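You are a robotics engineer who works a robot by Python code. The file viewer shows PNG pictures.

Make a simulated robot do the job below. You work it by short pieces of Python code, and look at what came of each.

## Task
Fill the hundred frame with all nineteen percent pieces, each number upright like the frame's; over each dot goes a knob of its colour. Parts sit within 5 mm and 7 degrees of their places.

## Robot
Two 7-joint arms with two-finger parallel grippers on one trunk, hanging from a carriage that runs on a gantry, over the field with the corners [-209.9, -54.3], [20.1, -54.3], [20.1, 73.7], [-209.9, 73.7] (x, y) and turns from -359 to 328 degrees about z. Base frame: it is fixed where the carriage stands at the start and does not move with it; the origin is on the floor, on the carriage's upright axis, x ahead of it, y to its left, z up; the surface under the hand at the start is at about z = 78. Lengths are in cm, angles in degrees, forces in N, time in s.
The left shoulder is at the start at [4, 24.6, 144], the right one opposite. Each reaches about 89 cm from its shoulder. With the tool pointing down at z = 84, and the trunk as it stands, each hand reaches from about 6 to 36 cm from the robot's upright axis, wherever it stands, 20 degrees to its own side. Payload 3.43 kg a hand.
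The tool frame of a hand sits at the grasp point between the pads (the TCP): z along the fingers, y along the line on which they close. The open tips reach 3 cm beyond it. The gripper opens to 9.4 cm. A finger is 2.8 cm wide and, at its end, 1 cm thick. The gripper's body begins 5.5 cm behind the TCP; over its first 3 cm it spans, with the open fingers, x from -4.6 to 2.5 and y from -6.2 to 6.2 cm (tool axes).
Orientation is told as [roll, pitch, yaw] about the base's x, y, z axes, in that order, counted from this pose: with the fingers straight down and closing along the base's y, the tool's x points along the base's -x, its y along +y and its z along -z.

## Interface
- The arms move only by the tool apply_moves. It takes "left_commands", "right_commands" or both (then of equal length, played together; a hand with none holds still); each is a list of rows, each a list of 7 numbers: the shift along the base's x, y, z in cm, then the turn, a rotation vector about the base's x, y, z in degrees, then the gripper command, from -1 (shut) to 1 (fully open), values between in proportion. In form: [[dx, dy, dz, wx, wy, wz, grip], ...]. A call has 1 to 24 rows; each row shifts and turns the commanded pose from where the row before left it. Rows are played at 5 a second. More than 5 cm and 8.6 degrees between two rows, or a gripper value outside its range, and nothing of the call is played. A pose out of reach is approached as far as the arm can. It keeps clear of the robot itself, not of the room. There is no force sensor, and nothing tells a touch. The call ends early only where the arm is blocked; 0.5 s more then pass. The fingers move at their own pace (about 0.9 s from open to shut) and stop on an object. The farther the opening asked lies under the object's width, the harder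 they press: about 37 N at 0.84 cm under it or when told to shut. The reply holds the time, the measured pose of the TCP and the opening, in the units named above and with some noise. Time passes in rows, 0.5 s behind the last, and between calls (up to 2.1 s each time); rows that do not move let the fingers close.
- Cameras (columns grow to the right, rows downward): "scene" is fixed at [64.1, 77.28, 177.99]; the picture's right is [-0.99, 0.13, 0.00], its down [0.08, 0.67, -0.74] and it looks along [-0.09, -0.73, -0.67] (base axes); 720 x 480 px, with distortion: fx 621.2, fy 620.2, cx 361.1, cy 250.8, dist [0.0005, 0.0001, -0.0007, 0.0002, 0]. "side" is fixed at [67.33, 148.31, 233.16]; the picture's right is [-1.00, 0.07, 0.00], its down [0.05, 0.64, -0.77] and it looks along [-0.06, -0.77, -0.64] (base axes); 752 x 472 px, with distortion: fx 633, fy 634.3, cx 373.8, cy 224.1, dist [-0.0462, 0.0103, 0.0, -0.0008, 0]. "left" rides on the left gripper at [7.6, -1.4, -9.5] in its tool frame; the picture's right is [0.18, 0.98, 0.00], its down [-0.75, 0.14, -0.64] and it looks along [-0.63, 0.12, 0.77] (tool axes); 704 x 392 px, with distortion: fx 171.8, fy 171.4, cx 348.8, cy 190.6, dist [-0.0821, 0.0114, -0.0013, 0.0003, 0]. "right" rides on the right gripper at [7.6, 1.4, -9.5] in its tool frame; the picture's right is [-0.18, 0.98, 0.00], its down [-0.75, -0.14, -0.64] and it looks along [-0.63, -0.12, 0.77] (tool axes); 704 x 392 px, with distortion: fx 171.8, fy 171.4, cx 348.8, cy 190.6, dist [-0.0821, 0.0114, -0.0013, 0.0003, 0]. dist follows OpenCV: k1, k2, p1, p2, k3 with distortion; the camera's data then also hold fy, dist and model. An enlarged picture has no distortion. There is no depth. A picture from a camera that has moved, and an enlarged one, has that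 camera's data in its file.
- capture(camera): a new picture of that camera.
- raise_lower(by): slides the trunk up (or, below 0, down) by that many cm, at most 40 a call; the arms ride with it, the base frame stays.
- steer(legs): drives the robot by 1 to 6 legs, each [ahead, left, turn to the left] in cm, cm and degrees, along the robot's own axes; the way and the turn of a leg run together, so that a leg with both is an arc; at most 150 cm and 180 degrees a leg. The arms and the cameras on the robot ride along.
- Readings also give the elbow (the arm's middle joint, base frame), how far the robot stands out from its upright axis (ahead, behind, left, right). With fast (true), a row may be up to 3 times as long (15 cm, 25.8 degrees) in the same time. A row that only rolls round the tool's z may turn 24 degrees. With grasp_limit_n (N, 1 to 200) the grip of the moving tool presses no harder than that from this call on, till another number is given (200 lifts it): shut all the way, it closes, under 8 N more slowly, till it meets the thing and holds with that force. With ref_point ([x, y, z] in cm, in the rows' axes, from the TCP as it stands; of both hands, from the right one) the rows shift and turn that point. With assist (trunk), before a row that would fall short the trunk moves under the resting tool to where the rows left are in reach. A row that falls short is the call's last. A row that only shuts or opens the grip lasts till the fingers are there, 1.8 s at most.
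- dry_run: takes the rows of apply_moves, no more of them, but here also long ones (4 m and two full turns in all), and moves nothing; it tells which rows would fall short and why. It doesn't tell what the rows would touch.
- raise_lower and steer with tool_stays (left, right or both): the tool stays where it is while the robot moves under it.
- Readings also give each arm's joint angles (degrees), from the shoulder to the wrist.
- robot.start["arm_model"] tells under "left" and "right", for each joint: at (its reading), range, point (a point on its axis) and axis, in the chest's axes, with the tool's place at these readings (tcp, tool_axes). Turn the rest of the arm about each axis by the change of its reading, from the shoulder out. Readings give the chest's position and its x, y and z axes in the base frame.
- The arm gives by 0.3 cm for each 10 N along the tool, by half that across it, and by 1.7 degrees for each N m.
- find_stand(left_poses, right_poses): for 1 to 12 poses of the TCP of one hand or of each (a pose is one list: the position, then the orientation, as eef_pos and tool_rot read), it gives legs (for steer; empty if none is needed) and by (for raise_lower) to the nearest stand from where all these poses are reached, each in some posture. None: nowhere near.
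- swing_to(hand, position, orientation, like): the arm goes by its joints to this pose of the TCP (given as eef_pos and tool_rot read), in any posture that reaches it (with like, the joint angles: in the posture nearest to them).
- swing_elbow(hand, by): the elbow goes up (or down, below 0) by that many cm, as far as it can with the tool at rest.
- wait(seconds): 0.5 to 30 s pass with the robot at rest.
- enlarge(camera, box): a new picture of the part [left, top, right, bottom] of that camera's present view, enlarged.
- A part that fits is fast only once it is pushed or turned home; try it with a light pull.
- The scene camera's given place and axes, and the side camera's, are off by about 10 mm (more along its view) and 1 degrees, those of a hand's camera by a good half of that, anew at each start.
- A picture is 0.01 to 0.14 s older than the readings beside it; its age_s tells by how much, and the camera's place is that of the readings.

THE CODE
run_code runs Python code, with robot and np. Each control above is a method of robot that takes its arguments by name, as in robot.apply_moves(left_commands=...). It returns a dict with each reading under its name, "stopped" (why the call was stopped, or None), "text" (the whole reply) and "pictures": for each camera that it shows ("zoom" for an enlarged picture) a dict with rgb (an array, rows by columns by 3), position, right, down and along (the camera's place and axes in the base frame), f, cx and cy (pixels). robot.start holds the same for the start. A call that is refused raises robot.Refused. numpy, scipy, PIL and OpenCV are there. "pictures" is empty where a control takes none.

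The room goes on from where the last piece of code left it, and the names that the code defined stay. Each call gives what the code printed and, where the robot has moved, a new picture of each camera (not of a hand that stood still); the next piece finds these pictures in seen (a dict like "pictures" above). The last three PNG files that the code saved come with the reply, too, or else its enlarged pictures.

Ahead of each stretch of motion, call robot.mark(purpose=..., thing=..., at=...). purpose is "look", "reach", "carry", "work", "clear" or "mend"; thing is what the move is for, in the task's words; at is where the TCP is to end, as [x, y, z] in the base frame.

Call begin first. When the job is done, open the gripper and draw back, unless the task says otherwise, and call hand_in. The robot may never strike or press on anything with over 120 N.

Request:
begin()

```text
The code runs in /workdir/runs/start0.
clock: 0.0
left_eef_pos: [38.98, -5.44, 105.49]
left_tool_rot: [0.0, 0.0, 0.0]
left_opening: 9.38
left_joint angles: [14.1, -7.2, -44.5, 99.4, 11.5, -114.9, 34.3]
left_elbow: [14.74, 18.46, 112.08]
right_eef_pos: [39.3, -48.19, 104.19]
right_tool_rot: [-0.1, 0.0, 0.1]
right_opening: 9.41
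right_joint angles: [30.6, 72.0, -40.2, 96.8, -83.6, -16.4, 106.4]
right_elbow: [12.52, -56.29, 134.65]
trunk travel left (down, up): [-59.3, 18.8]
robot x, y, heading: [-0.35, -0.04, -0.3]
stands out: [45.0, 9.4, 31.0, 63.5]
chest position: [0.02, 0.03, 144.06]
chest axes: [[1.0, 0.0, 0.0], [0.0, 1.0, 0.0], [0.0, 0.0, 1.0]]
at 0 s; pictures: scene, right, left, side
```

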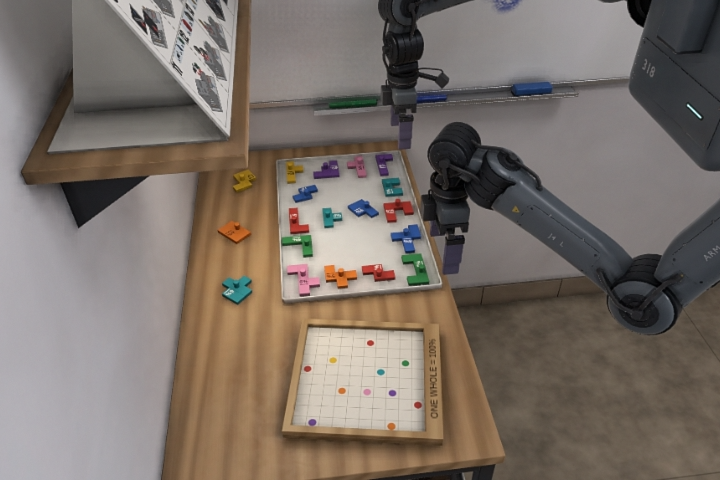

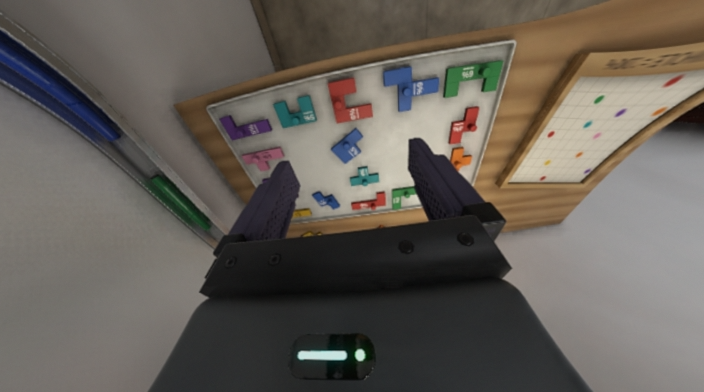

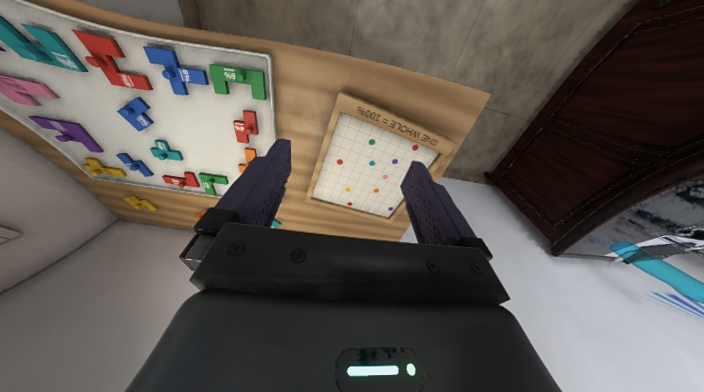

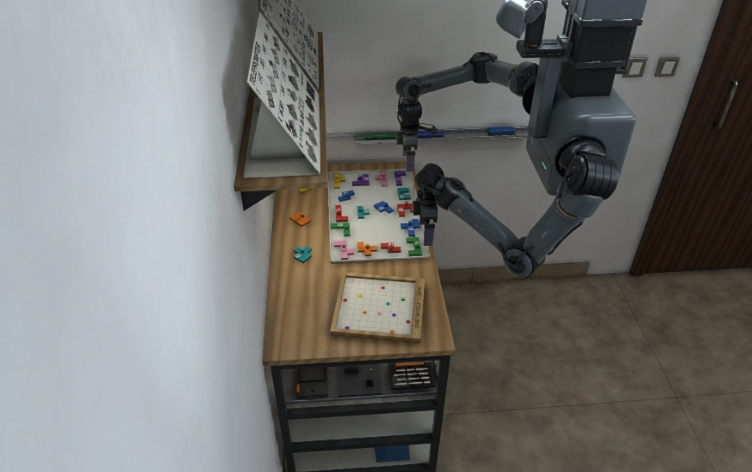

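```python
from PIL import Image
import cv2, os
print(robot.start.keys())
for k,v in robot.start['pictures'].items():
    print(k,{a:(b if a!='rgb' else b.shape) for a,b in v.items()})
print(robot.start['arm_model'])
Z={}
def zoom(cam,box,name=None):
    r=robot.enlarge(camera=cam,box=box)
    p=r['pictures']['zoom']
    if name:
        Image.fromarray(p['rgb']).save(name+'.png'); Z[name]=p
    return p
p=zoom('scene',[270,305,460,455],'z_frame')
print({a:(b if a!='rgb' else b.shape) for a,b in p.items()})
p=zoom('scene',[270,140,450,310],'z_tray')
p=zoom('scene',[200,160,300,310],'z_loose')
```

```text
dict_keys(['stopped', 'text', 'clock', 'left_eef_pos', 'left_tool_rot', 'left_opening', 'left_joint angles', 'left_elbow', 'right_eef_pos', 'right_tool_rot', 'right_opening', 'right_joint angles', 'right_elbow', 'trunk travel left (down, up)', 'robot x, y, heading', 'stands out', 'chest position', 'chest axes', 'pictures', 'arm_model'])
scene {'position': array([ 64.1 ,  77.28, 177.99]), 'right': array([-0.992 ,  0.1259,  0.    ]), 'down': array([ 0.0846,  0.6664, -0.7408]), 'along': array([-0.0933, -0.7349, -0.6717]), 'f': 621.2, 'cx': 361.1, 'cy': 250.8, 'fy': 620.2, 'dist': array([ 0.0005,  0.0001, -0.0007,  0.0002,  0.    ]), 'model': 'radial', 'age_s': 0.081, 'rgb': (480, 720, 3)}
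right {'position': array([ 31.67, -46.83, 113.74]), 'right': array([ 0.1834,  0.9831, -0.0016]), 'down': array([ 0.7537, -0.1396,  0.6421]), 'along': array([ 0.631 , -0.119 , -0.7666]), 'f': 171.8, 'cx': 348.8, 'cy': 190.6, 'fy': 171.4, 'dist': array([-0.0821,  0.0114, -0.0013,  0.0003,  0.    ]), 'model': 'radial', 'age_s': 0.043, 'rgb': (392, 704, 3)}
left {'position': array([ 31.22,  -6.79, 114.96]), 'right': array([-0.1843,  0.9829,  0.0011]), 'down': array([0.7538, 0.1406, 0.6418]), 'along': array([ 0.6307,  0.1191, -0.7668]), 'f': 171.8, 'cx': 348.8, 'cy': 190.6, 'fy': 171.4, 'dist': array([-0.0821,  0.0114, -0.0013,  0.0003,  0.    ]), 'model': 'radial', 'age_s': 0.023, 'rgb': (392, 704, 3)}
side {'position': array([ 67.33, 148.31, 233.16]), 'right': array([-0.9973,  0.073 ,  0.    ]), 'down': array([ 0.0466,  0.6357, -0.7705]), 'along': array([-0.0563, -0.7685, -0.6374]), 'f': 633.0, 'cx': 373.8, 'cy': 224.1, 'fy': 634.3, 'dist': array([-0.0462,  0.0103,  0.    , -0.0008,  0.    ]), 'model': 'radial', 'age_s': 0.09, 'rgb': (472, 752, 3)}
{'left': {'at': [14.13, -7.24, -44.52, 99.38, 11.49, -114.93, 34.33], 'range': [[-66.0, 170.0], [-23.0, 147.0], [-147.0, 147.0], [2.0, 144.0], [-84.0, 84.0], [-115.0, 115.0], [-172.0, 172.0]], 'point': [[4.0, 17.32, 0.0], [4.0, 24.62, 0.0], [6.46, 23.34, -9.78], [14.3, 18.17, -31.78], [32.98, -1.42, -22.92], [38.83, -5.41, -19.63], [38.83, -5.41, -25.13]], 'axis': [[0.0, -1.0, 0.0], [0.9698, 0.0, 0.2441], [-0.2421, 0.1261, 0.962], [-0.7019, -0.7073, -0.084], [-0.348, 0.2377, 0.9068], [-0.564, -0.8258, 0.0], [0.0, 0.0, 1.0]], 'slides': [False, False, False, False, False, False, False], 'tcp': [38.83, -5.41, -38.63], 'tool_axes': [[-1.0, 0.0, 0.0], [0.0, 1.0, 0.0], [0.0, 0.0, -1.0]]}, 'right': {'at': [30.65, 71.99, -40.22, 96.79, -83.65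, -16.38, 106.39], 'range': [[-66.0, 170.0], [-23.0, 147.0], [-147.0, 147.0], [2.0, 144.0], [-84.0, 84.0], [-115.0, 115.0], [-172.0, 172.0]], 'point': [[4.0, -17.32, 0.0], [4.0, -24.62, 0.0], [5.6, -34.28, -2.7], [12.37, -56.21, -9.44], [39.95, -50.3, -13.34], [39.33, -48.2, -20.84], [39.33, -48.21, -26.34]], 'axis': [[0.0, -1.0, 0.0], [-0.8603, 0.0, -0.5098], [0.1576, -0.951, -0.2659], [0.1854, -0.236, 0.9539], [0.2711, -0.9208, -0.2805], [0.9592, 0.2826, -0.0006], [-0.0001, -0.0016, -1.0]], 'slides': [False, False, False, False, False, False, False], 'tcp': [39.33, -48.23, -39.84], 'tool_axes': [[-1.0, -0.0004, 0.0001], [-0.0004, 1.0, -0.0016], [-0.0001, -0.0016, -1.0]]}}
{'position': array([ 64.1 ,  77.28, 177.99]), 'right': array([-0.992 ,  0.1259,  0.    ]), 'down': array([ 0.0846,  0.6664, -0.7408]), 'along': array([-0.0933, -0.7349, -0.6717]), 'f': 1991.2, 'cx': 347.4, 'cy': -174.1, 'age_s': 0.081, 'rgb': (482, 720, 3)}
at 0 s; pictures: z_frame.png, z_tray.png, z_loose.png
```

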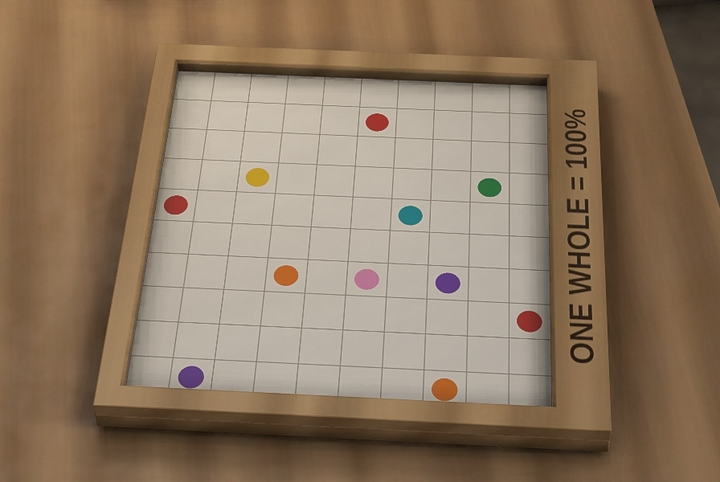

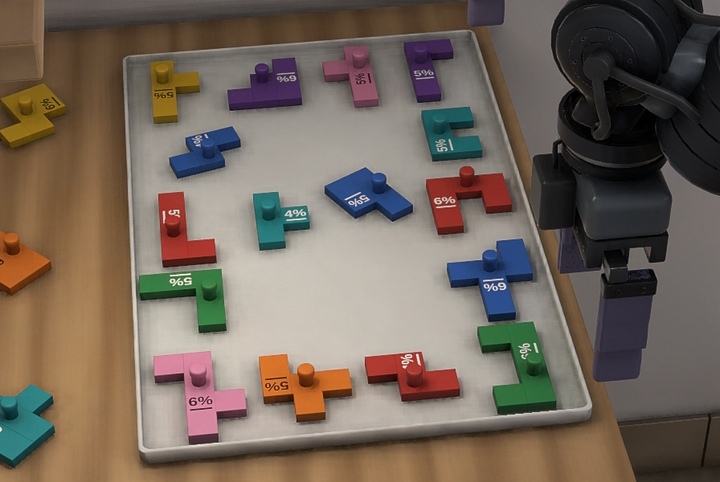

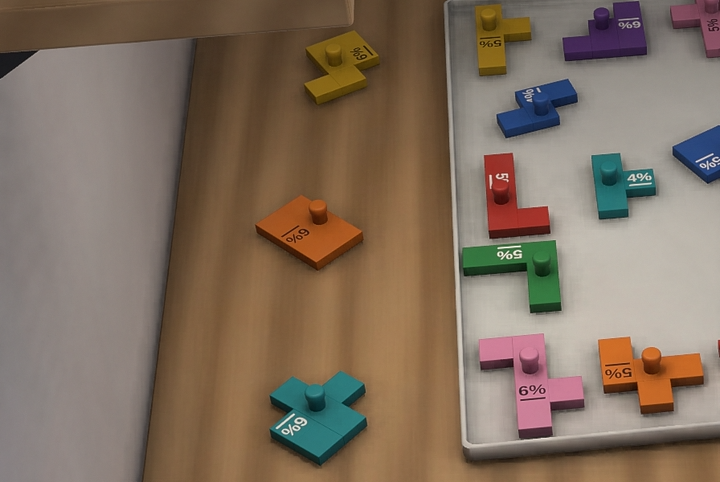

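```python
def proj(p,P):
    P=np.asarray(P,float); d=P-p['position']
    x=d@p['right']; y=d@p['down']; z=d@p['along']
    x=x/z;y=y/z
    if 'dist' in p and p['dist'] is not None:
        k1,k2,p1,p2,k3=p['dist']; r2=x*x+y*y
        q=1+k1*r2+k2*r2*r2+k3*r2**3
        x,y=x*q+2*p1*x*y+p2*(r2+2*x*x), y*q+p1*(r2+2*y*y)+2*p2*x*y
    return np.stack([p['f']*x+p['cx'],p.get('fy',p['f'])*y+p['cy']],-1)
def ray(p,uv):
    uv=np.asarray(uv,float)
    x=(uv[...,0]-p['cx'])/p['f']; y=(uv[...,1]-p['cy'])/p.get('fy',p['f'])
    if 'dist' in p and p['dist'] is not None:
        k1,k2,p1,p2,k3=p['dist']; x0,y0=x,y
        for i in range(30):
            r2=x*x+y*y; q=1+k1*r2+k2*r2*r2+k3*r2**3
            x,y=(x0-2*p1*x*y-p2*(r2+2*x*x))/q,(y0-p1*(r2+2*y*y)-2*p2*x*y)/q
    d=x[...,None]*p['right']+y[...,None]*p['down']+p['along']
    return d/np.linalg.norm(d,axis=-1,keepdims=True)
def back(p,uv,z):
    d=ray(p,uv); t=(z-p['position'][2])/d[...,2]
    return p['position']+t[...,None]*d
for cam,pts in (('scene',[[278,157],[402,150],[441,288],[282,303],[282,433],[443,441],[438,324],[302,320]]),):
    print(back(robot.start['pictures'][cam],pts,79).round(1))
tiles={}
def gettiles(cam,x0,y0,x1,y1,w,h):
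    T=[]
    for y in np.arange(y0,y1,h*0.75):
        for x in np.arange(x0,x1,w*0.75):
            T.append(zoom(cam,[int(x),int(y),int(x+w),int(y+h)]))
    return T
tiles['scene']=gettiles('scene',200,130,430,440,120,80)
print(len(tiles['scene']), tiles['scene'][0]['f'])
def ortho(T,xr,yr,z,s):
    # picture: up = +x, left=+y
    xs=np.arange(xr[1],xr[0],-1/s); ys=np.arange(yr[1],yr[0],-1/s)
    X,Y=np.meshgrid(xs,ys,indexing='ij'); P=np.stack([X,Y,np.full_like(X,z)],-1)
    out=np.zeros(X.shape+(3,),np.uint8); best=np.zeros(X.shape)
    for p in T:
        uv=proj(p,P).astype(np.float32); H,W=p['rgb'].shape[:2]
        m=np.minimum(np.minimum(uv[...,0],W-1-uv[...,0]),np.minimum(uv[...,1],H-1-uv[...,1]))
        im=cv2.remap(p['rgb'],uv[...,0],uv[...,1],cv2.INTER_CUBIC)
        k=m>best; out[k]=im[k]; best[k]=m[k]
    return out
o=ortho(tiles['scene'],(30,90),(-70,25),79,15)
Image.fromarray(o).save('o.png')
```

```text
[[ 68.8 -73.5  79. ]
 [ 33.2 -72.6  79. ]
 [ 34.3 -16.5  79. ]
 [ 69.5 -16.4  79. ]
 [ 70.6  15.5  79. ]
 [ 42.3  20.7  79. ]
 [ 37.2  -6.3  79. ]
 [ 65.5 -11.   79. ]]
Traceback (most recent call last):
  File "code2", line 33, in <module>
    tiles['scene']=gettiles('scene',200,130,430,440,120,80)
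                   ~~~~~~~~^^^^^^^^^^^^^^^^^^^^^^^^^^^^^^^^
  File "code2", line 31, in gettiles
    T.append(zoom(cam,[int(x),int(y),int(x+w),int(y+h)]))
             ~~~~^^^^^^^^^^^^^^^^^^^^^^^^^^^^^^^^^^^^^^^
  File "code1", line 10, in zoom
    r=robot.enlarge(camera=cam,box=box)
Refused: 510 is not a number from 0 to 480
at 0 s; pictures: 017_zoom.png, 018_zoom.png, 019_zoom.png
```

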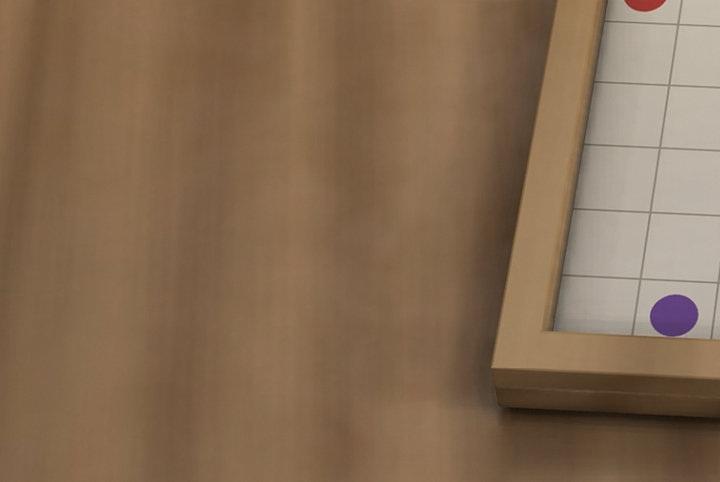

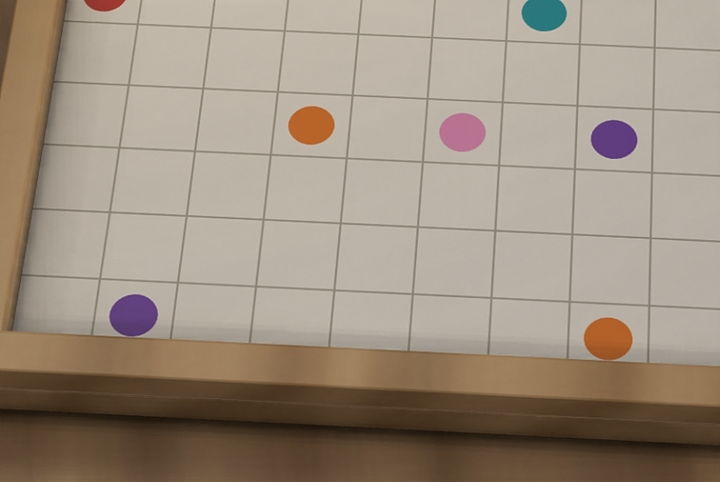

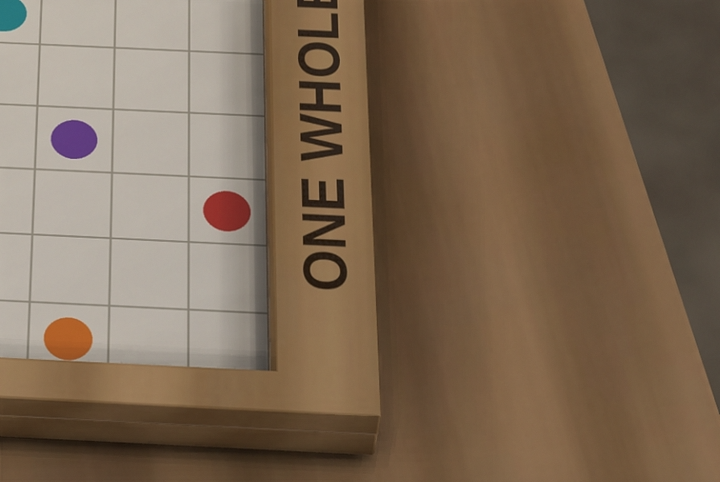

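```python
SZ={'scene':(720,480),'side':(752,472),'left':(704,392),'right':(704,392)}
def gettiles(cam,x0,y0,x1,y1,w,h,ov=0.8):
    T=[]
    nx=max(1,int(np.ceil((x1-x0-w)/(w*ov)))+1); ny=max(1,int(np.ceil((y1-y0-h)/(h*ov)))+1)
    for y in np.linspace(y0,y1-h,ny):
        for x in np.linspace(x0,x1-w,nx):
            T.append(zoom(cam,[int(x),int(y),int(x+w),int(y+h)]))
    return T
tiles['scene']=gettiles('scene',180,130,510,480,120,80)
print(len(tiles['scene']), tiles['scene'][0]['f'])
def ortho(T,xr,yr,z,s):
    # picture: up = +x, left=+y
    xs=np.arange(xr[1],xr[0],-1/s); ys=np.arange(yr[1],yr[0],-1/s)
    X,Y=np.meshgrid(xs,ys,indexing='ij'); P=np.stack([X,Y,np.full_like(X,z)],-1)
    out=np.zeros(X.shape+(3,),np.uint8); best=np.zeros(X.shape)
    for p in T:
        uv=proj(p,P).astype(np.float32); H,W=p['rgb'].shape[:2]
        m=np.minimum(np.minimum(uv[...,0],W-1-uv[...,0]),np.minimum(uv[...,1],H-1-uv[...,1]))
        m=np.where(((P-p['position'])@p['along'])>0,m,-1)
        im=cv2.remap(p['rgb'],uv[...,0],uv[...,1],cv2.INTER_CUBIC)
        k=m>best; out[k]=im[k]; best[k]=m[k]
    return out
o=ortho(tiles['scene'],(28,92),(-78,26),79,14)
Image.fromarray(o).save('o.png')
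o=ortho(tiles['scene'],(32,88),(-76,-14),79,24)
Image.fromarray(o).save('o2.png')
```

```text
24 3726.8
at 0 s; pictures: o.png, o2.png
```

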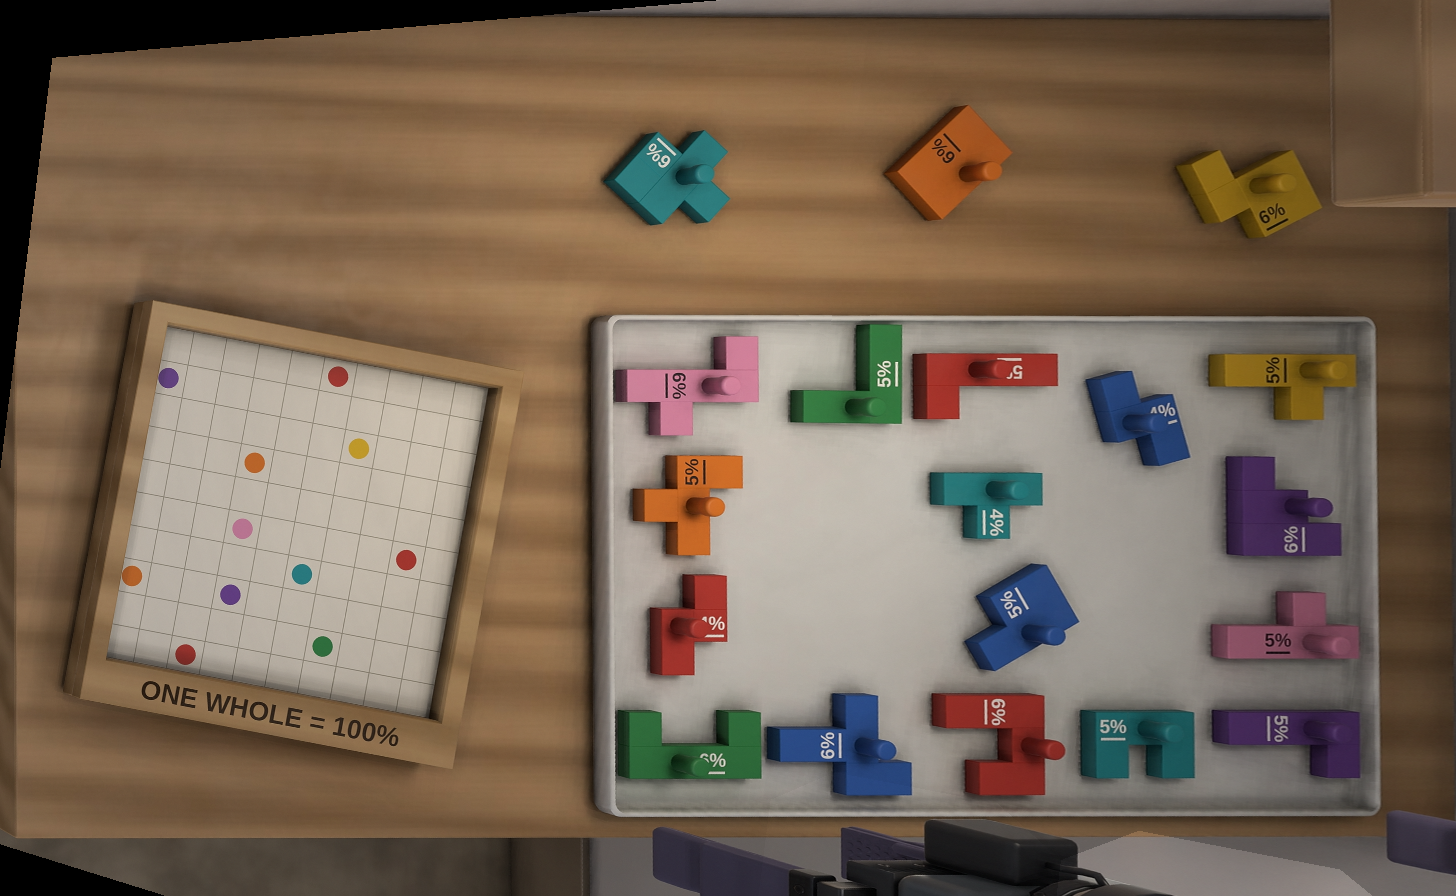

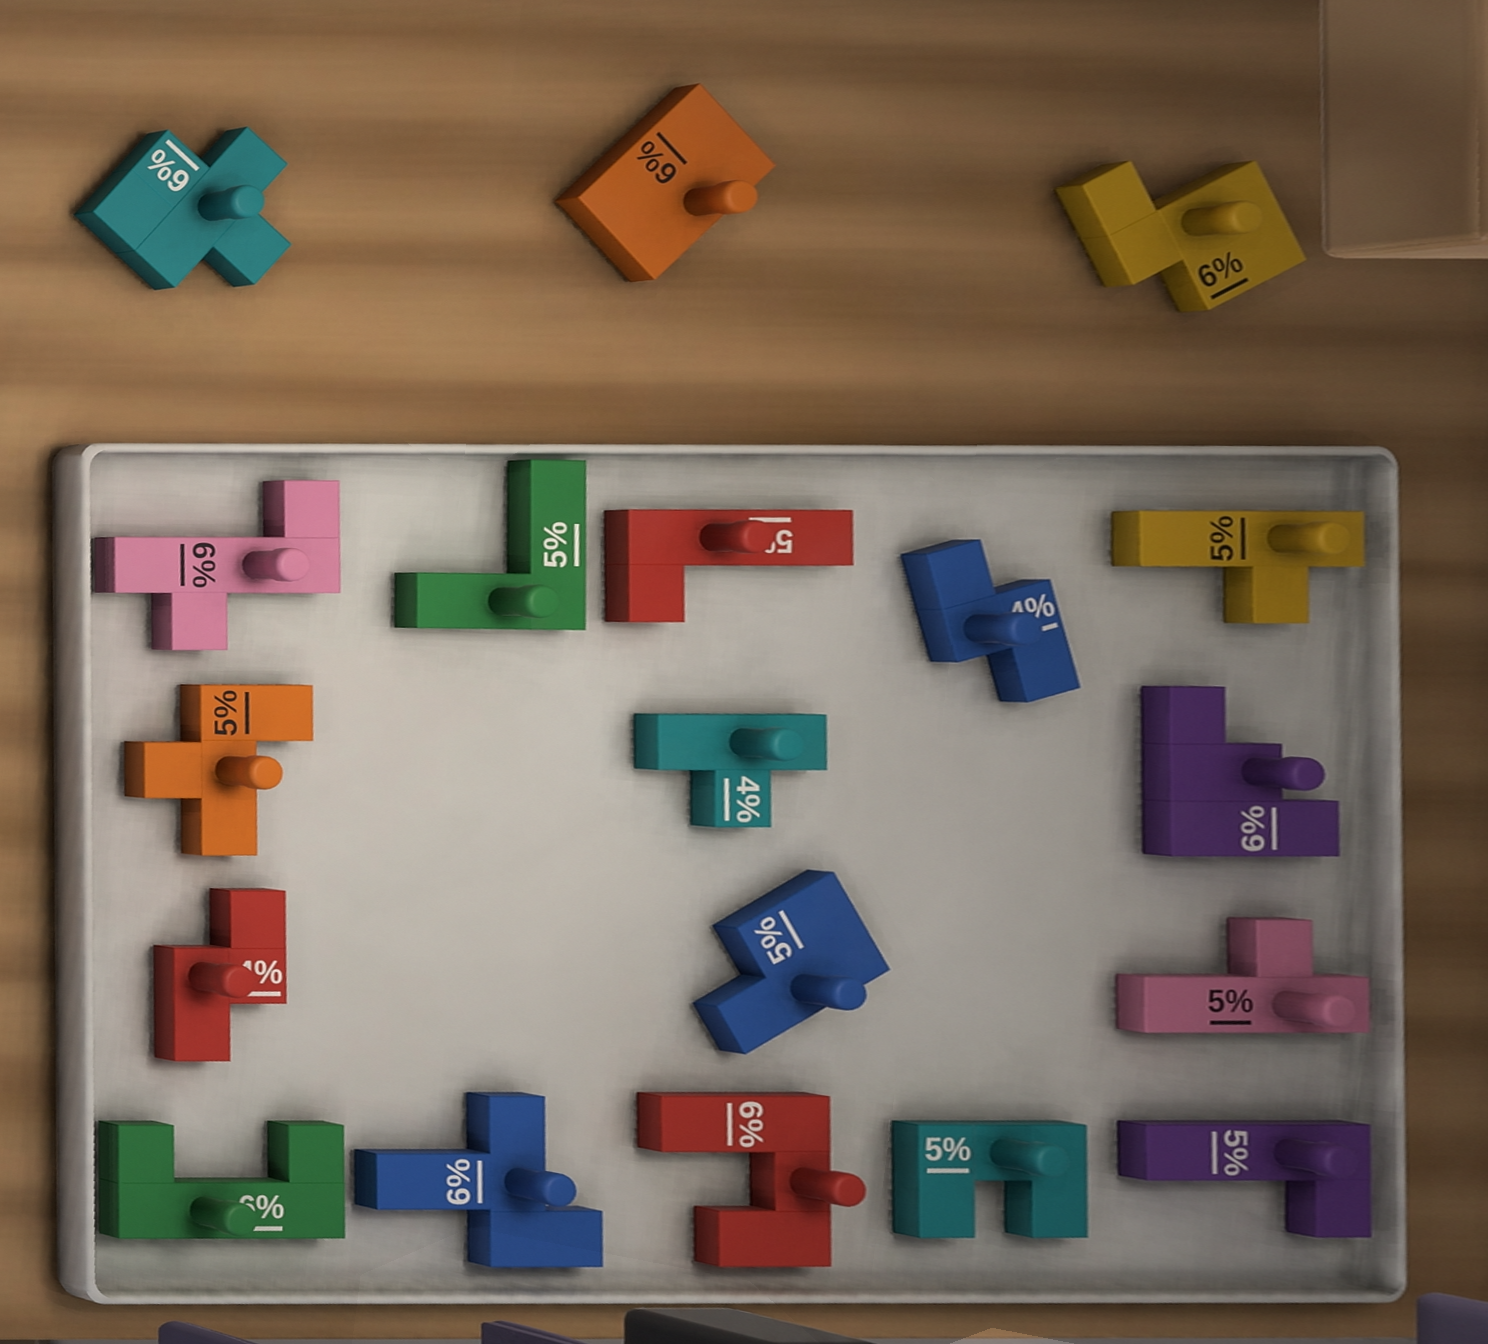

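```python
tiles['side']=gettiles('side',270,150,470,370,125,78)
tiles['left']=gettiles('left',0,20,470,250,117,65)
tiles['right']=gettiles('right',170,30,704,250,117,65)
print({k:len(v) for k,v in tiles.items()})
for k in ('side','left','right'):
    o=ortho(tiles[k],(28,92),(-78,26),79,14)
    Image.fromarray(o).save('o_%s.png'%k)
```

```text
{'scene': 24, 'side': 8, 'left': 25, 'right': 24}
at 0 s; pictures: o_side.png, o_left.png, o_right.png
```

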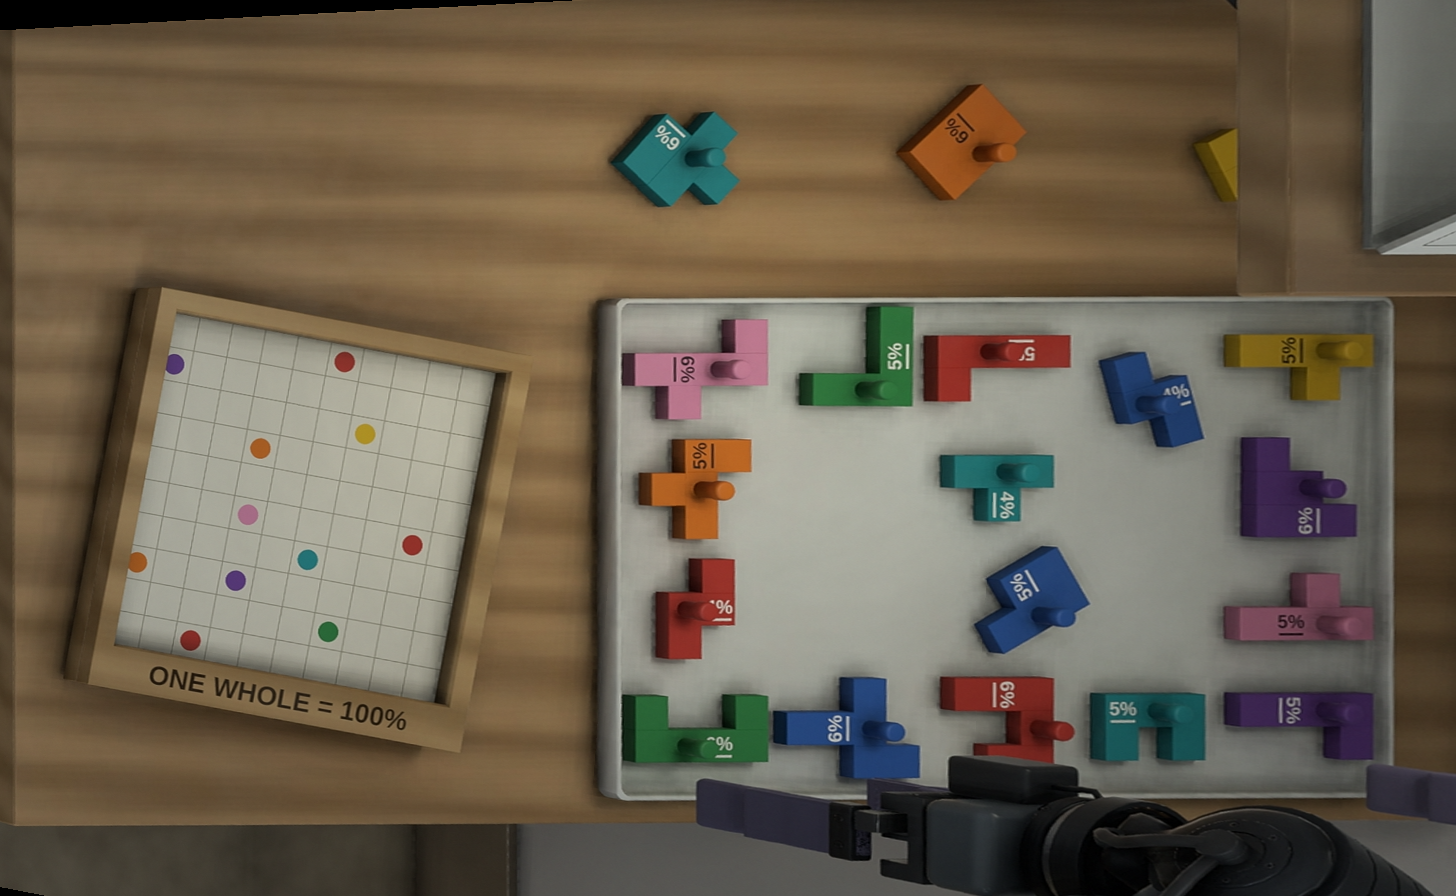

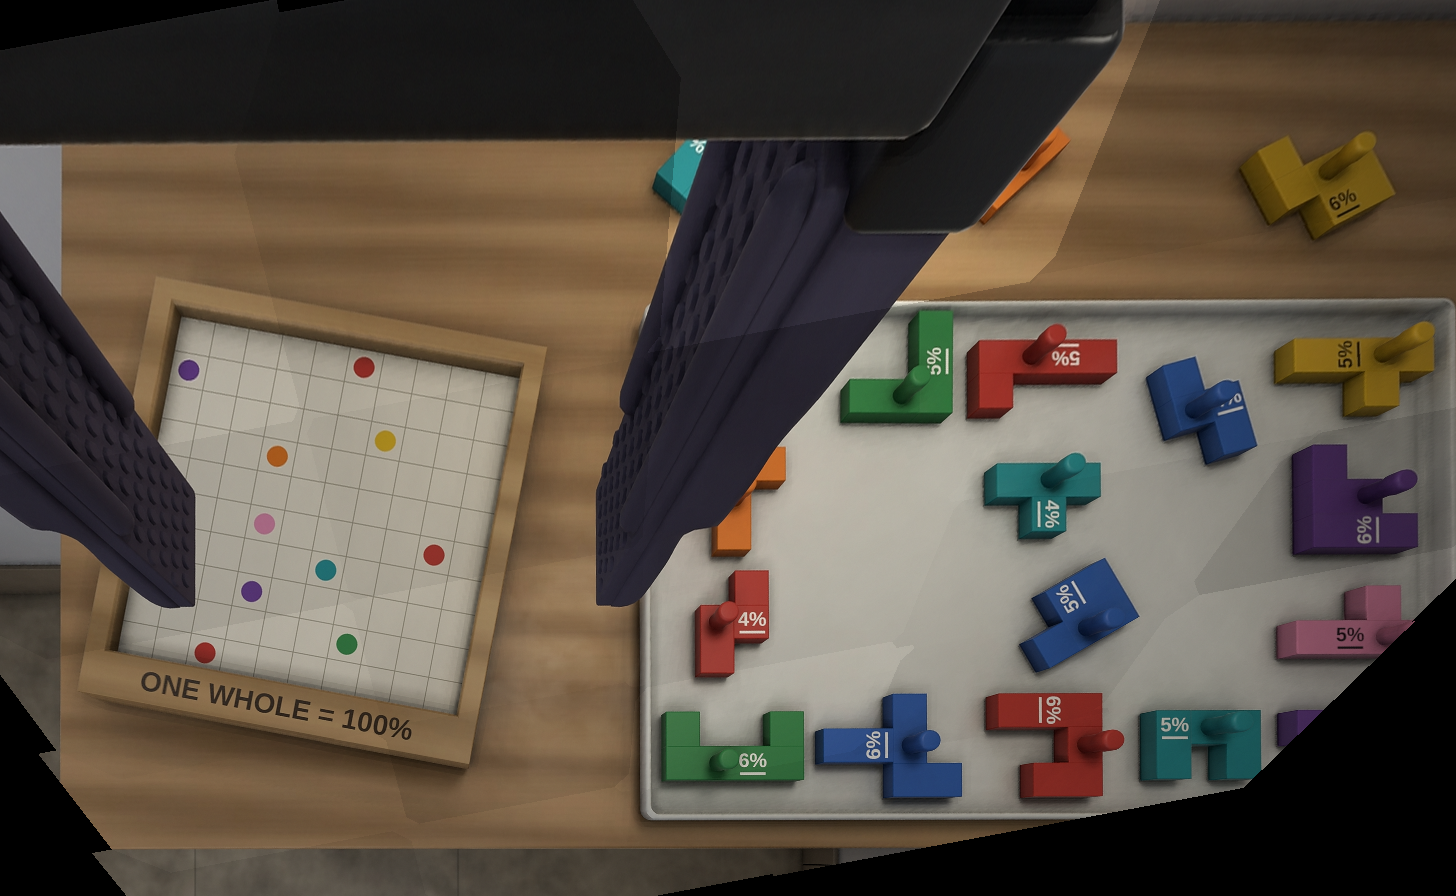

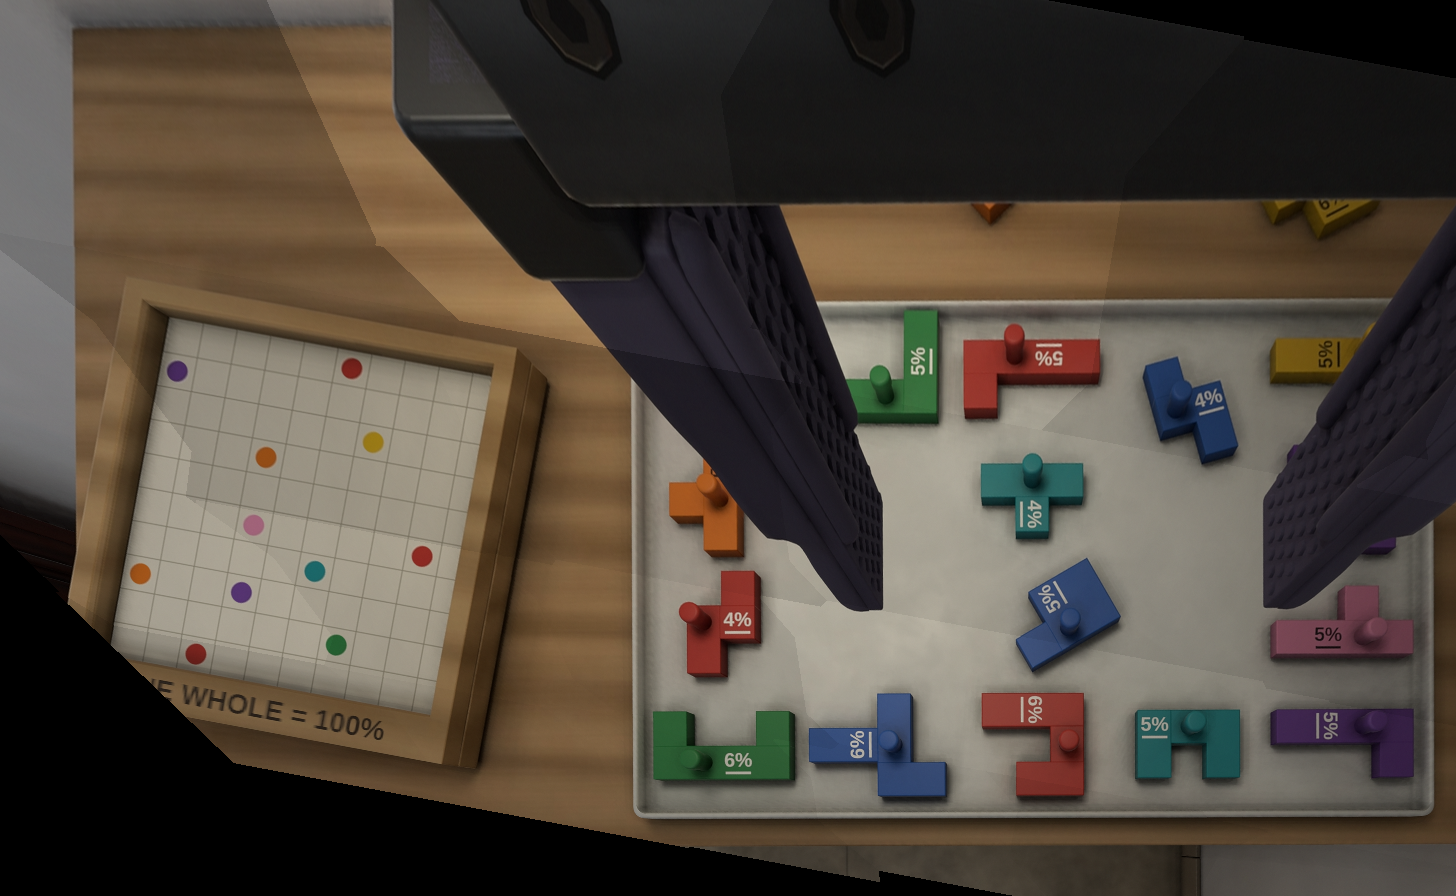

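```python
def crop(T,x,y,z,r=6,s=40): return ortho(T,(x-r,x+r),(y-r,y+r),z,s)
ims=[crop(tiles['scene'],79.4,-21.8,79),crop(tiles['scene'],80.3,-42,79),crop(tiles['scene'],78,-63.3,79)]
ims2=[crop(tiles['right'],62.8,-59,79),crop(tiles['right'],48,-50.3,79),crop(tiles['left'],78.5,-68,79)]
Image.fromarray(np.vstack([np.hstack(ims),np.hstack(ims2)])).save('c.png')
```

```text
at 0 s; pictures: c.png
```

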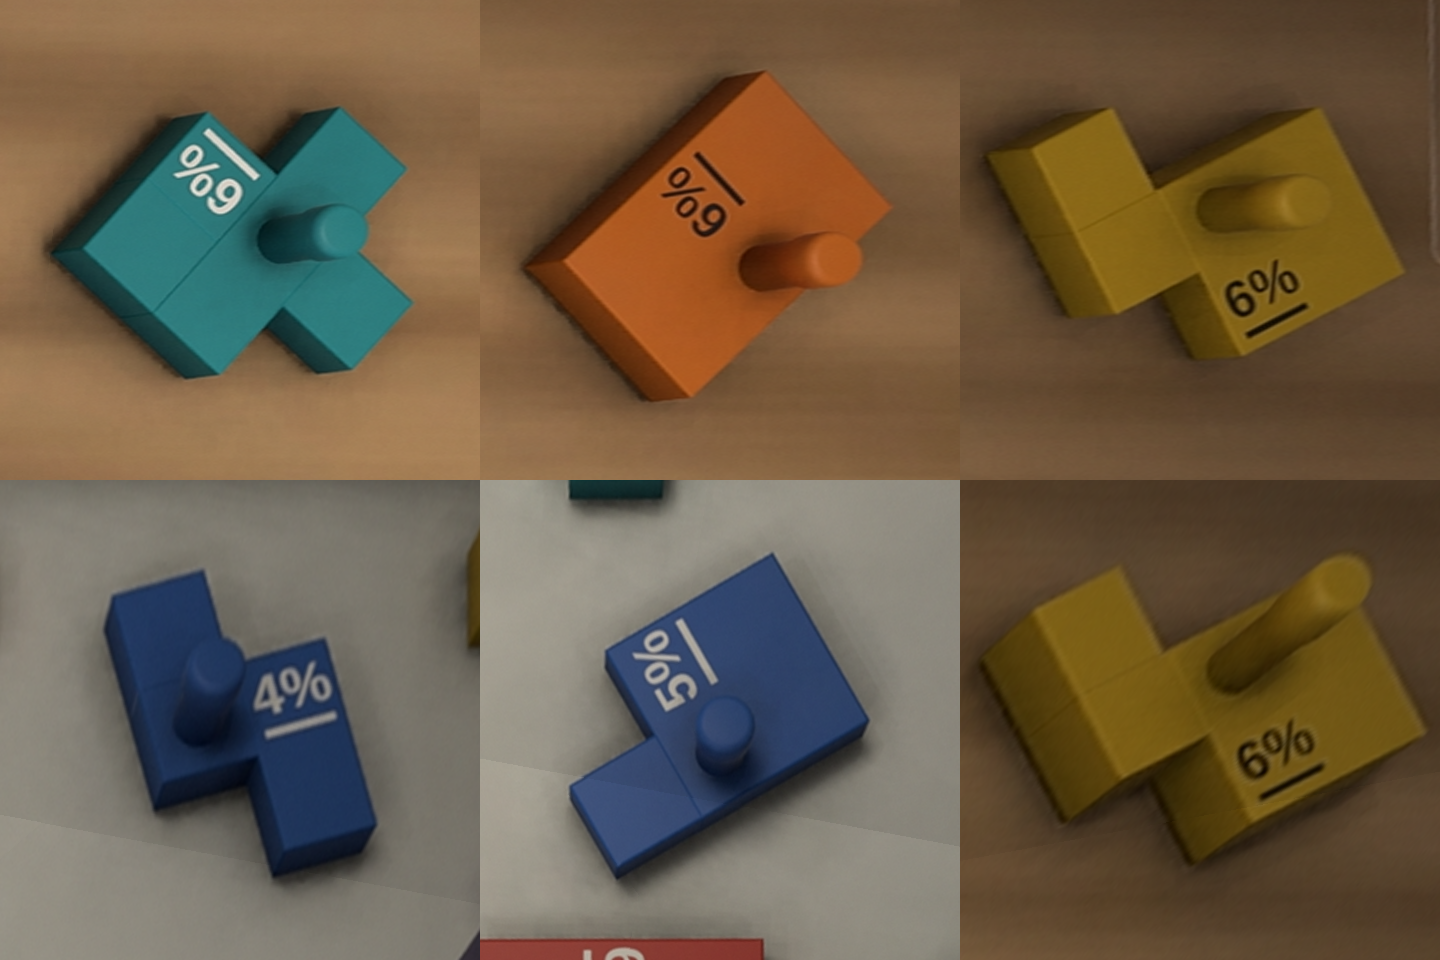

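```python
# name: (as seen, angle of that drawing's quarter turns k (CCW), extra angle, approx knob pixel in o2.png)
RAW={
'teal6':(['.XX','XKN','.X.'],0,135,(218,204)),
'orange6':(['XX','KN','XX'],0,133,(700,203)),
'yellow6':(['X..','XKX','.NX'],0,27,(1197,220)),
'pink6':(['...X','XNKX','.X..'],-1,0,(256,565)),
'green5':(['..X','..N','XKX'],1,0,(502,601)),
'red5':(['XKNX','X...'],2,0,(713,538)),
'blue4':(['X.','KN','.X'],0,16,(978,630)),
'yellow5':(['XNKX','..X.'],1,0,(1280,538)),
'orange5':(['.NX','XK.','.X.'],1,0,(229,770)),
'teal4':(['XKX','.N.'],-1,0,(743,742)),
'purple6':(['X..','XK.','XNX'],1,0,(1255,772)),
'red4':(['.X','KN','X.'],0,0,(202,976)),
'blue5':(['X.','KN','XX'],0,119,(805,988)),
'pink5':(['..X.','XNKX'],0,0,(1285,1003)),
'green6':(['X..X','XKNX'],0,0,(203,1210)),
'blue6':(['..X.','XNK.','..XX'],1,0,(517,1180)),
'red6':(['XNX','..K','.XX'],-1,0,(802,1180)),
'teal5':(['NKX','X.X'],0,0,(1003,1150)),
'purple5':(['XNKX','...X'],-1,0,(1287,1150)),
}
PC={}
for n,(rows,k,a,px) in RAW.items():
    A=np.array([list(r) for r in rows]); A=np.rot90(A,-k)
    kr,kc=np.argwhere(A=='K')[0]
    cells=[(int(r-kr),int(c-kc)) for r,c in np.argwhere(A!='.')]
    nr,nc=np.argwhere(A=='N')[0]
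    assert len(cells)==int(n[-1])
    PC[n]=dict(cells=cells,col=n[:-1],phi=90*k+a,xy0=np.array([88-px[1]/24,-14-px[0]/24]),ncell=(int(nr-kr),int(nc-kc)))
    print(n,[''.join(r) for r in A])
DOTS={(1,0):'purple',(0,5):'red',(2,6):'yellow',(3,3):'orange',(5,3):'pink',(6,5):'teal',(5,8):'red',(7,0):'orange',(7,3):'purple',(8,6):'green',(9,2):'red'}
opts=[]
for n,p in PC.items():
    for r in range(10):
        for c in range(10):
            cs=[(r+a,c+b) for a,b in p['cells']]
            if not all(0<=a<10 and 0<=b<10 for a,b in cs): continue
            if any((q in DOTS) and (q!=(r,c) or DOTS[q]!=p['col']) for q in cs): continue
            opts.append((n,(r,c),cs))
Yd={i:[o[0]]+o[2] for i,o in enumerate(opts)}
Xd={}
for i,l in Yd.items():
    for j in l: Xd.setdefault(j,set()).add(i)
def solve(X,Y,sol):
    if not X: yield list(sol); return
    c=min(X,key=lambda c:len(X[c]))
    for r in list(X[c]):
        sol.append(r); cols=[]
        for j in Y[r]:
            for i in X[j]:
                for k in Y[i]:
                    if k!=j: X[k].remove(i)
            cols.append(X.pop(j))
        yield from solve(X,Y,sol)
        for j in reversed(Y[r]):
            X[j]=cols.pop()
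            for i in X[j]:
                for k in Y[i]:
                    if k!=j: X[k].add(i)
        sol.pop()
print(len(Xd))
sols=list(solve(Xd,Yd,[]))
print(len(sols))
for s in sols[:3]:
    G=[['']*10 for _ in range(10)]
    for i in s:
        n,k,cs=opts[i]
        for a,b in cs: G[a][b]=(n[:2]+n[-1]).upper() if (a,b)==k else n[:2]+n[-1]
    print('\n'.join(' '.join(r) for r in G)); print()
```

```text
teal6 ['.XX', 'XKN', '.X.']
orange6 ['XX', 'KN', 'XX']
yellow6 ['X..', 'XKX', '.NX']
pink6 ['XX.', '.K.', '.NX', '.X.']
green5 ['X..', 'K..', 'XNX']
red5 ['...X', 'XNKX']
blue4 ['X.', 'KN', '.X']
yellow5 ['.X', '.N', 'XK', '.X']
orange5 ['.X.', 'XKN', '..X']
teal4 ['X.', 'KN', 'X.']
purple6 ['XXX', 'NK.', 'X..']
red4 ['.X', 'KN', 'X.']
blue5 ['X.', 'KN', 'XX']
pink5 ['..X.', 'XNKX']
green6 ['X..X', 'XKNX']
blue6 ['.X.', '.N.', 'XKX', 'X..']
red6 ['XKX', 'N.X', 'X..']
teal5 ['NKX', 'X.X']
purple5 ['XX', 'K.', 'N.', 'X.']
119
1
pu5 pu5 te6 te6 re6 RE6 re6 te5 TE5 te5
PU5 te6 TE6 te6 re6 ye6 re6 te5 bl4 te5
pu5 bl6 te6 or5 re6 ye6 YE6 ye6 BL4 bl4
pu5 bl6 or5 OR5 or5 gr6 ye6 ye6 gr6 bl4
bl6 BL6 bl6 pi5 or5 gr6 GR6 gr6 gr6 re4
bl6 pi5 pi5 PI5 pi5 te4 pi6 pi6 RE4 re4
or6 or6 pu6 pu6 pu6 TE4 te4 PI6 re4 ye5
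OR6 or6 pu6 PU6 bl5 te4 gr5 pi6 pi6 ye5
or6 or6 pu6 re5 BL5 bl5 GR5 pi6 ye5 YE5
re5 re5 RE5 re5 bl5 bl5 gr5 gr5 gr5 ye5
at 0 s; pictures: none, as the robot has not moved
```

```python
for i in sols[0]:
    n,k,cs=opts[i]; PC[n]['goal']=k; PC[n]['gcells']=cs
for k in ('left','right'):
    for p in tiles[k][:8]:
        print(k,p['position'],p['right'],p['down'],p['along'],p['f'],p['cx'],p['cy'],p['rgb'].shape)
for i in range(4):
    r=robot.capture(camera='right')
    print(r['text'] if i==0 else '', r['pictures']['right']['position'], r.keys() if i==0 else '')
r=robot.enlarge(camera='right',box=[200,100,500,270]); print(r['text'])
print([a for a in dir(robot) if not a.startswith('_')])
```

```text
left [ 31.22  -6.79 114.96] [-0.1843  0.9829  0.0011] [0.7538 0.1406 0.6418] [ 0.6307  0.1191 -0.7668] 813.0 1912.9 941.8 (390, 704, 3)
left [ 31.22  -6.79 114.96] [-0.1843  0.9829  0.0011] [0.7538 0.1406 0.6418] [ 0.6307  0.1191 -0.7668] 803.1 1435.3 930.5 (390, 704, 3)
left [ 31.22  -6.79 114.96] [-0.1843  0.9829  0.0011] [0.7538 0.1406 0.6418] [ 0.6307  0.1191 -0.7668] 769.0 930.0 882.9 (390, 704, 3)
left [ 31.22  -6.79 114.96] [-0.1843  0.9829  0.0011] [0.7538 0.1406 0.6418] [ 0.6307  0.1191 -0.7668] 844.0 496.5 927.0 (390, 704, 3)
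left [ 31.22  -6.79 114.96] [-0.1843  0.9829  0.0011] [0.7538 0.1406 0.6418] [ 0.6307  0.1191 -0.7668] 809.7 20.9 904.1 (390, 704, 3)
left [ 31.22  -6.79 114.96] [-0.1843  0.9829  0.0011] [0.7538 0.1406 0.6418] [ 0.6307  0.1191 -0.7668] 841.7 1972.9 740.5 (390, 704, 3)
left [ 31.22  -6.79 114.96] [-0.1843  0.9829  0.0011] [0.7538 0.1406 0.6418] [ 0.6307  0.1191 -0.7668] 797.1 1420.4 706.4 (390, 704, 3)
left [ 31.22  -6.79 114.96] [-0.1843  0.9829  0.0011] [0.7538 0.1406 0.6418] [ 0.6307  0.1191 -0.7668] 828.8 962.5 708.6 (390, 704, 3)
right [ 31.67 -46.83 113.74] [ 0.1834  0.9831 -0.0016] [ 0.7537 -0.1396  0.6421] [ 0.631  -0.119  -0.7666] 779.0 966.1 840.3 (390, 704, 3)
right [ 31.67 -46.83 113.74] [ 0.1834  0.9831 -0.0016] [ 0.7537 -0.1396  0.6421] [ 0.631  -0.119  -0.7666] 851.3 557.4 877.0 (390, 704, 3)
right [ 31.67 -46.83 113.74] [ 0.1834  0.9831 -0.0016] [ 0.7537 -0.1396  0.6421] [ 0.631  -0.119  -0.7666] 845.2 102.8 873.6 (390, 704, 3)
right [ 31.67 -46.83 113.74] [ 0.1834  0.9831 -0.0016] [ 0.7537 -0.1396  0.6421] [ 0.631  -0.119  -0.7666] 777.0 -307.9 840.1 (390, 704, 3)
right [ 31.67 -46.83 113.74] [ 0.1834  0.9831 -0.0016] [ 0.7537 -0.1396  0.6421] [ 0.631  -0.119  -0.7666] 814.1 -799.1 886.1 (390, 704, 3)
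right [ 31.67 -46.83 113.74] [ 0.1834  0.9831 -0.0016] [ 0.7537 -0.1396  0.6421] [ 0.631  -0.119  -0.7666] 816.3 -1242.3 888.6 (390, 704, 3)
right [ 31.67 -46.83 113.74] [ 0.1834  0.9831 -0.0016] [ 0.7537 -0.1396  0.6421] [ 0.631  -0.119  -0.7666] 858.6 1013.3 617.3 (390, 704, 3)
right [ 31.67 -46.83 113.74] [ 0.1834  0.9831 -0.0016] [ 0.7537 -0.1396  0.6421] [ 0.631  -0.119  -0.7666] 938.2 569.8 635.8 (390, 704, 3)
taken [ 31.67 -46.83 113.74] dict_keys(['stopped', 'text', 'taken', 'pictures'])
 [ 31.67 -46.83 113.74] 
 [ 31.67 -46.83 113.74] 
 [ 31.67 -46.83 113.74] 
2.10 times; it has an f, cx and cy of its own
['Refused', 'start']
at 0 s; pictures: 105_zoom.png
```

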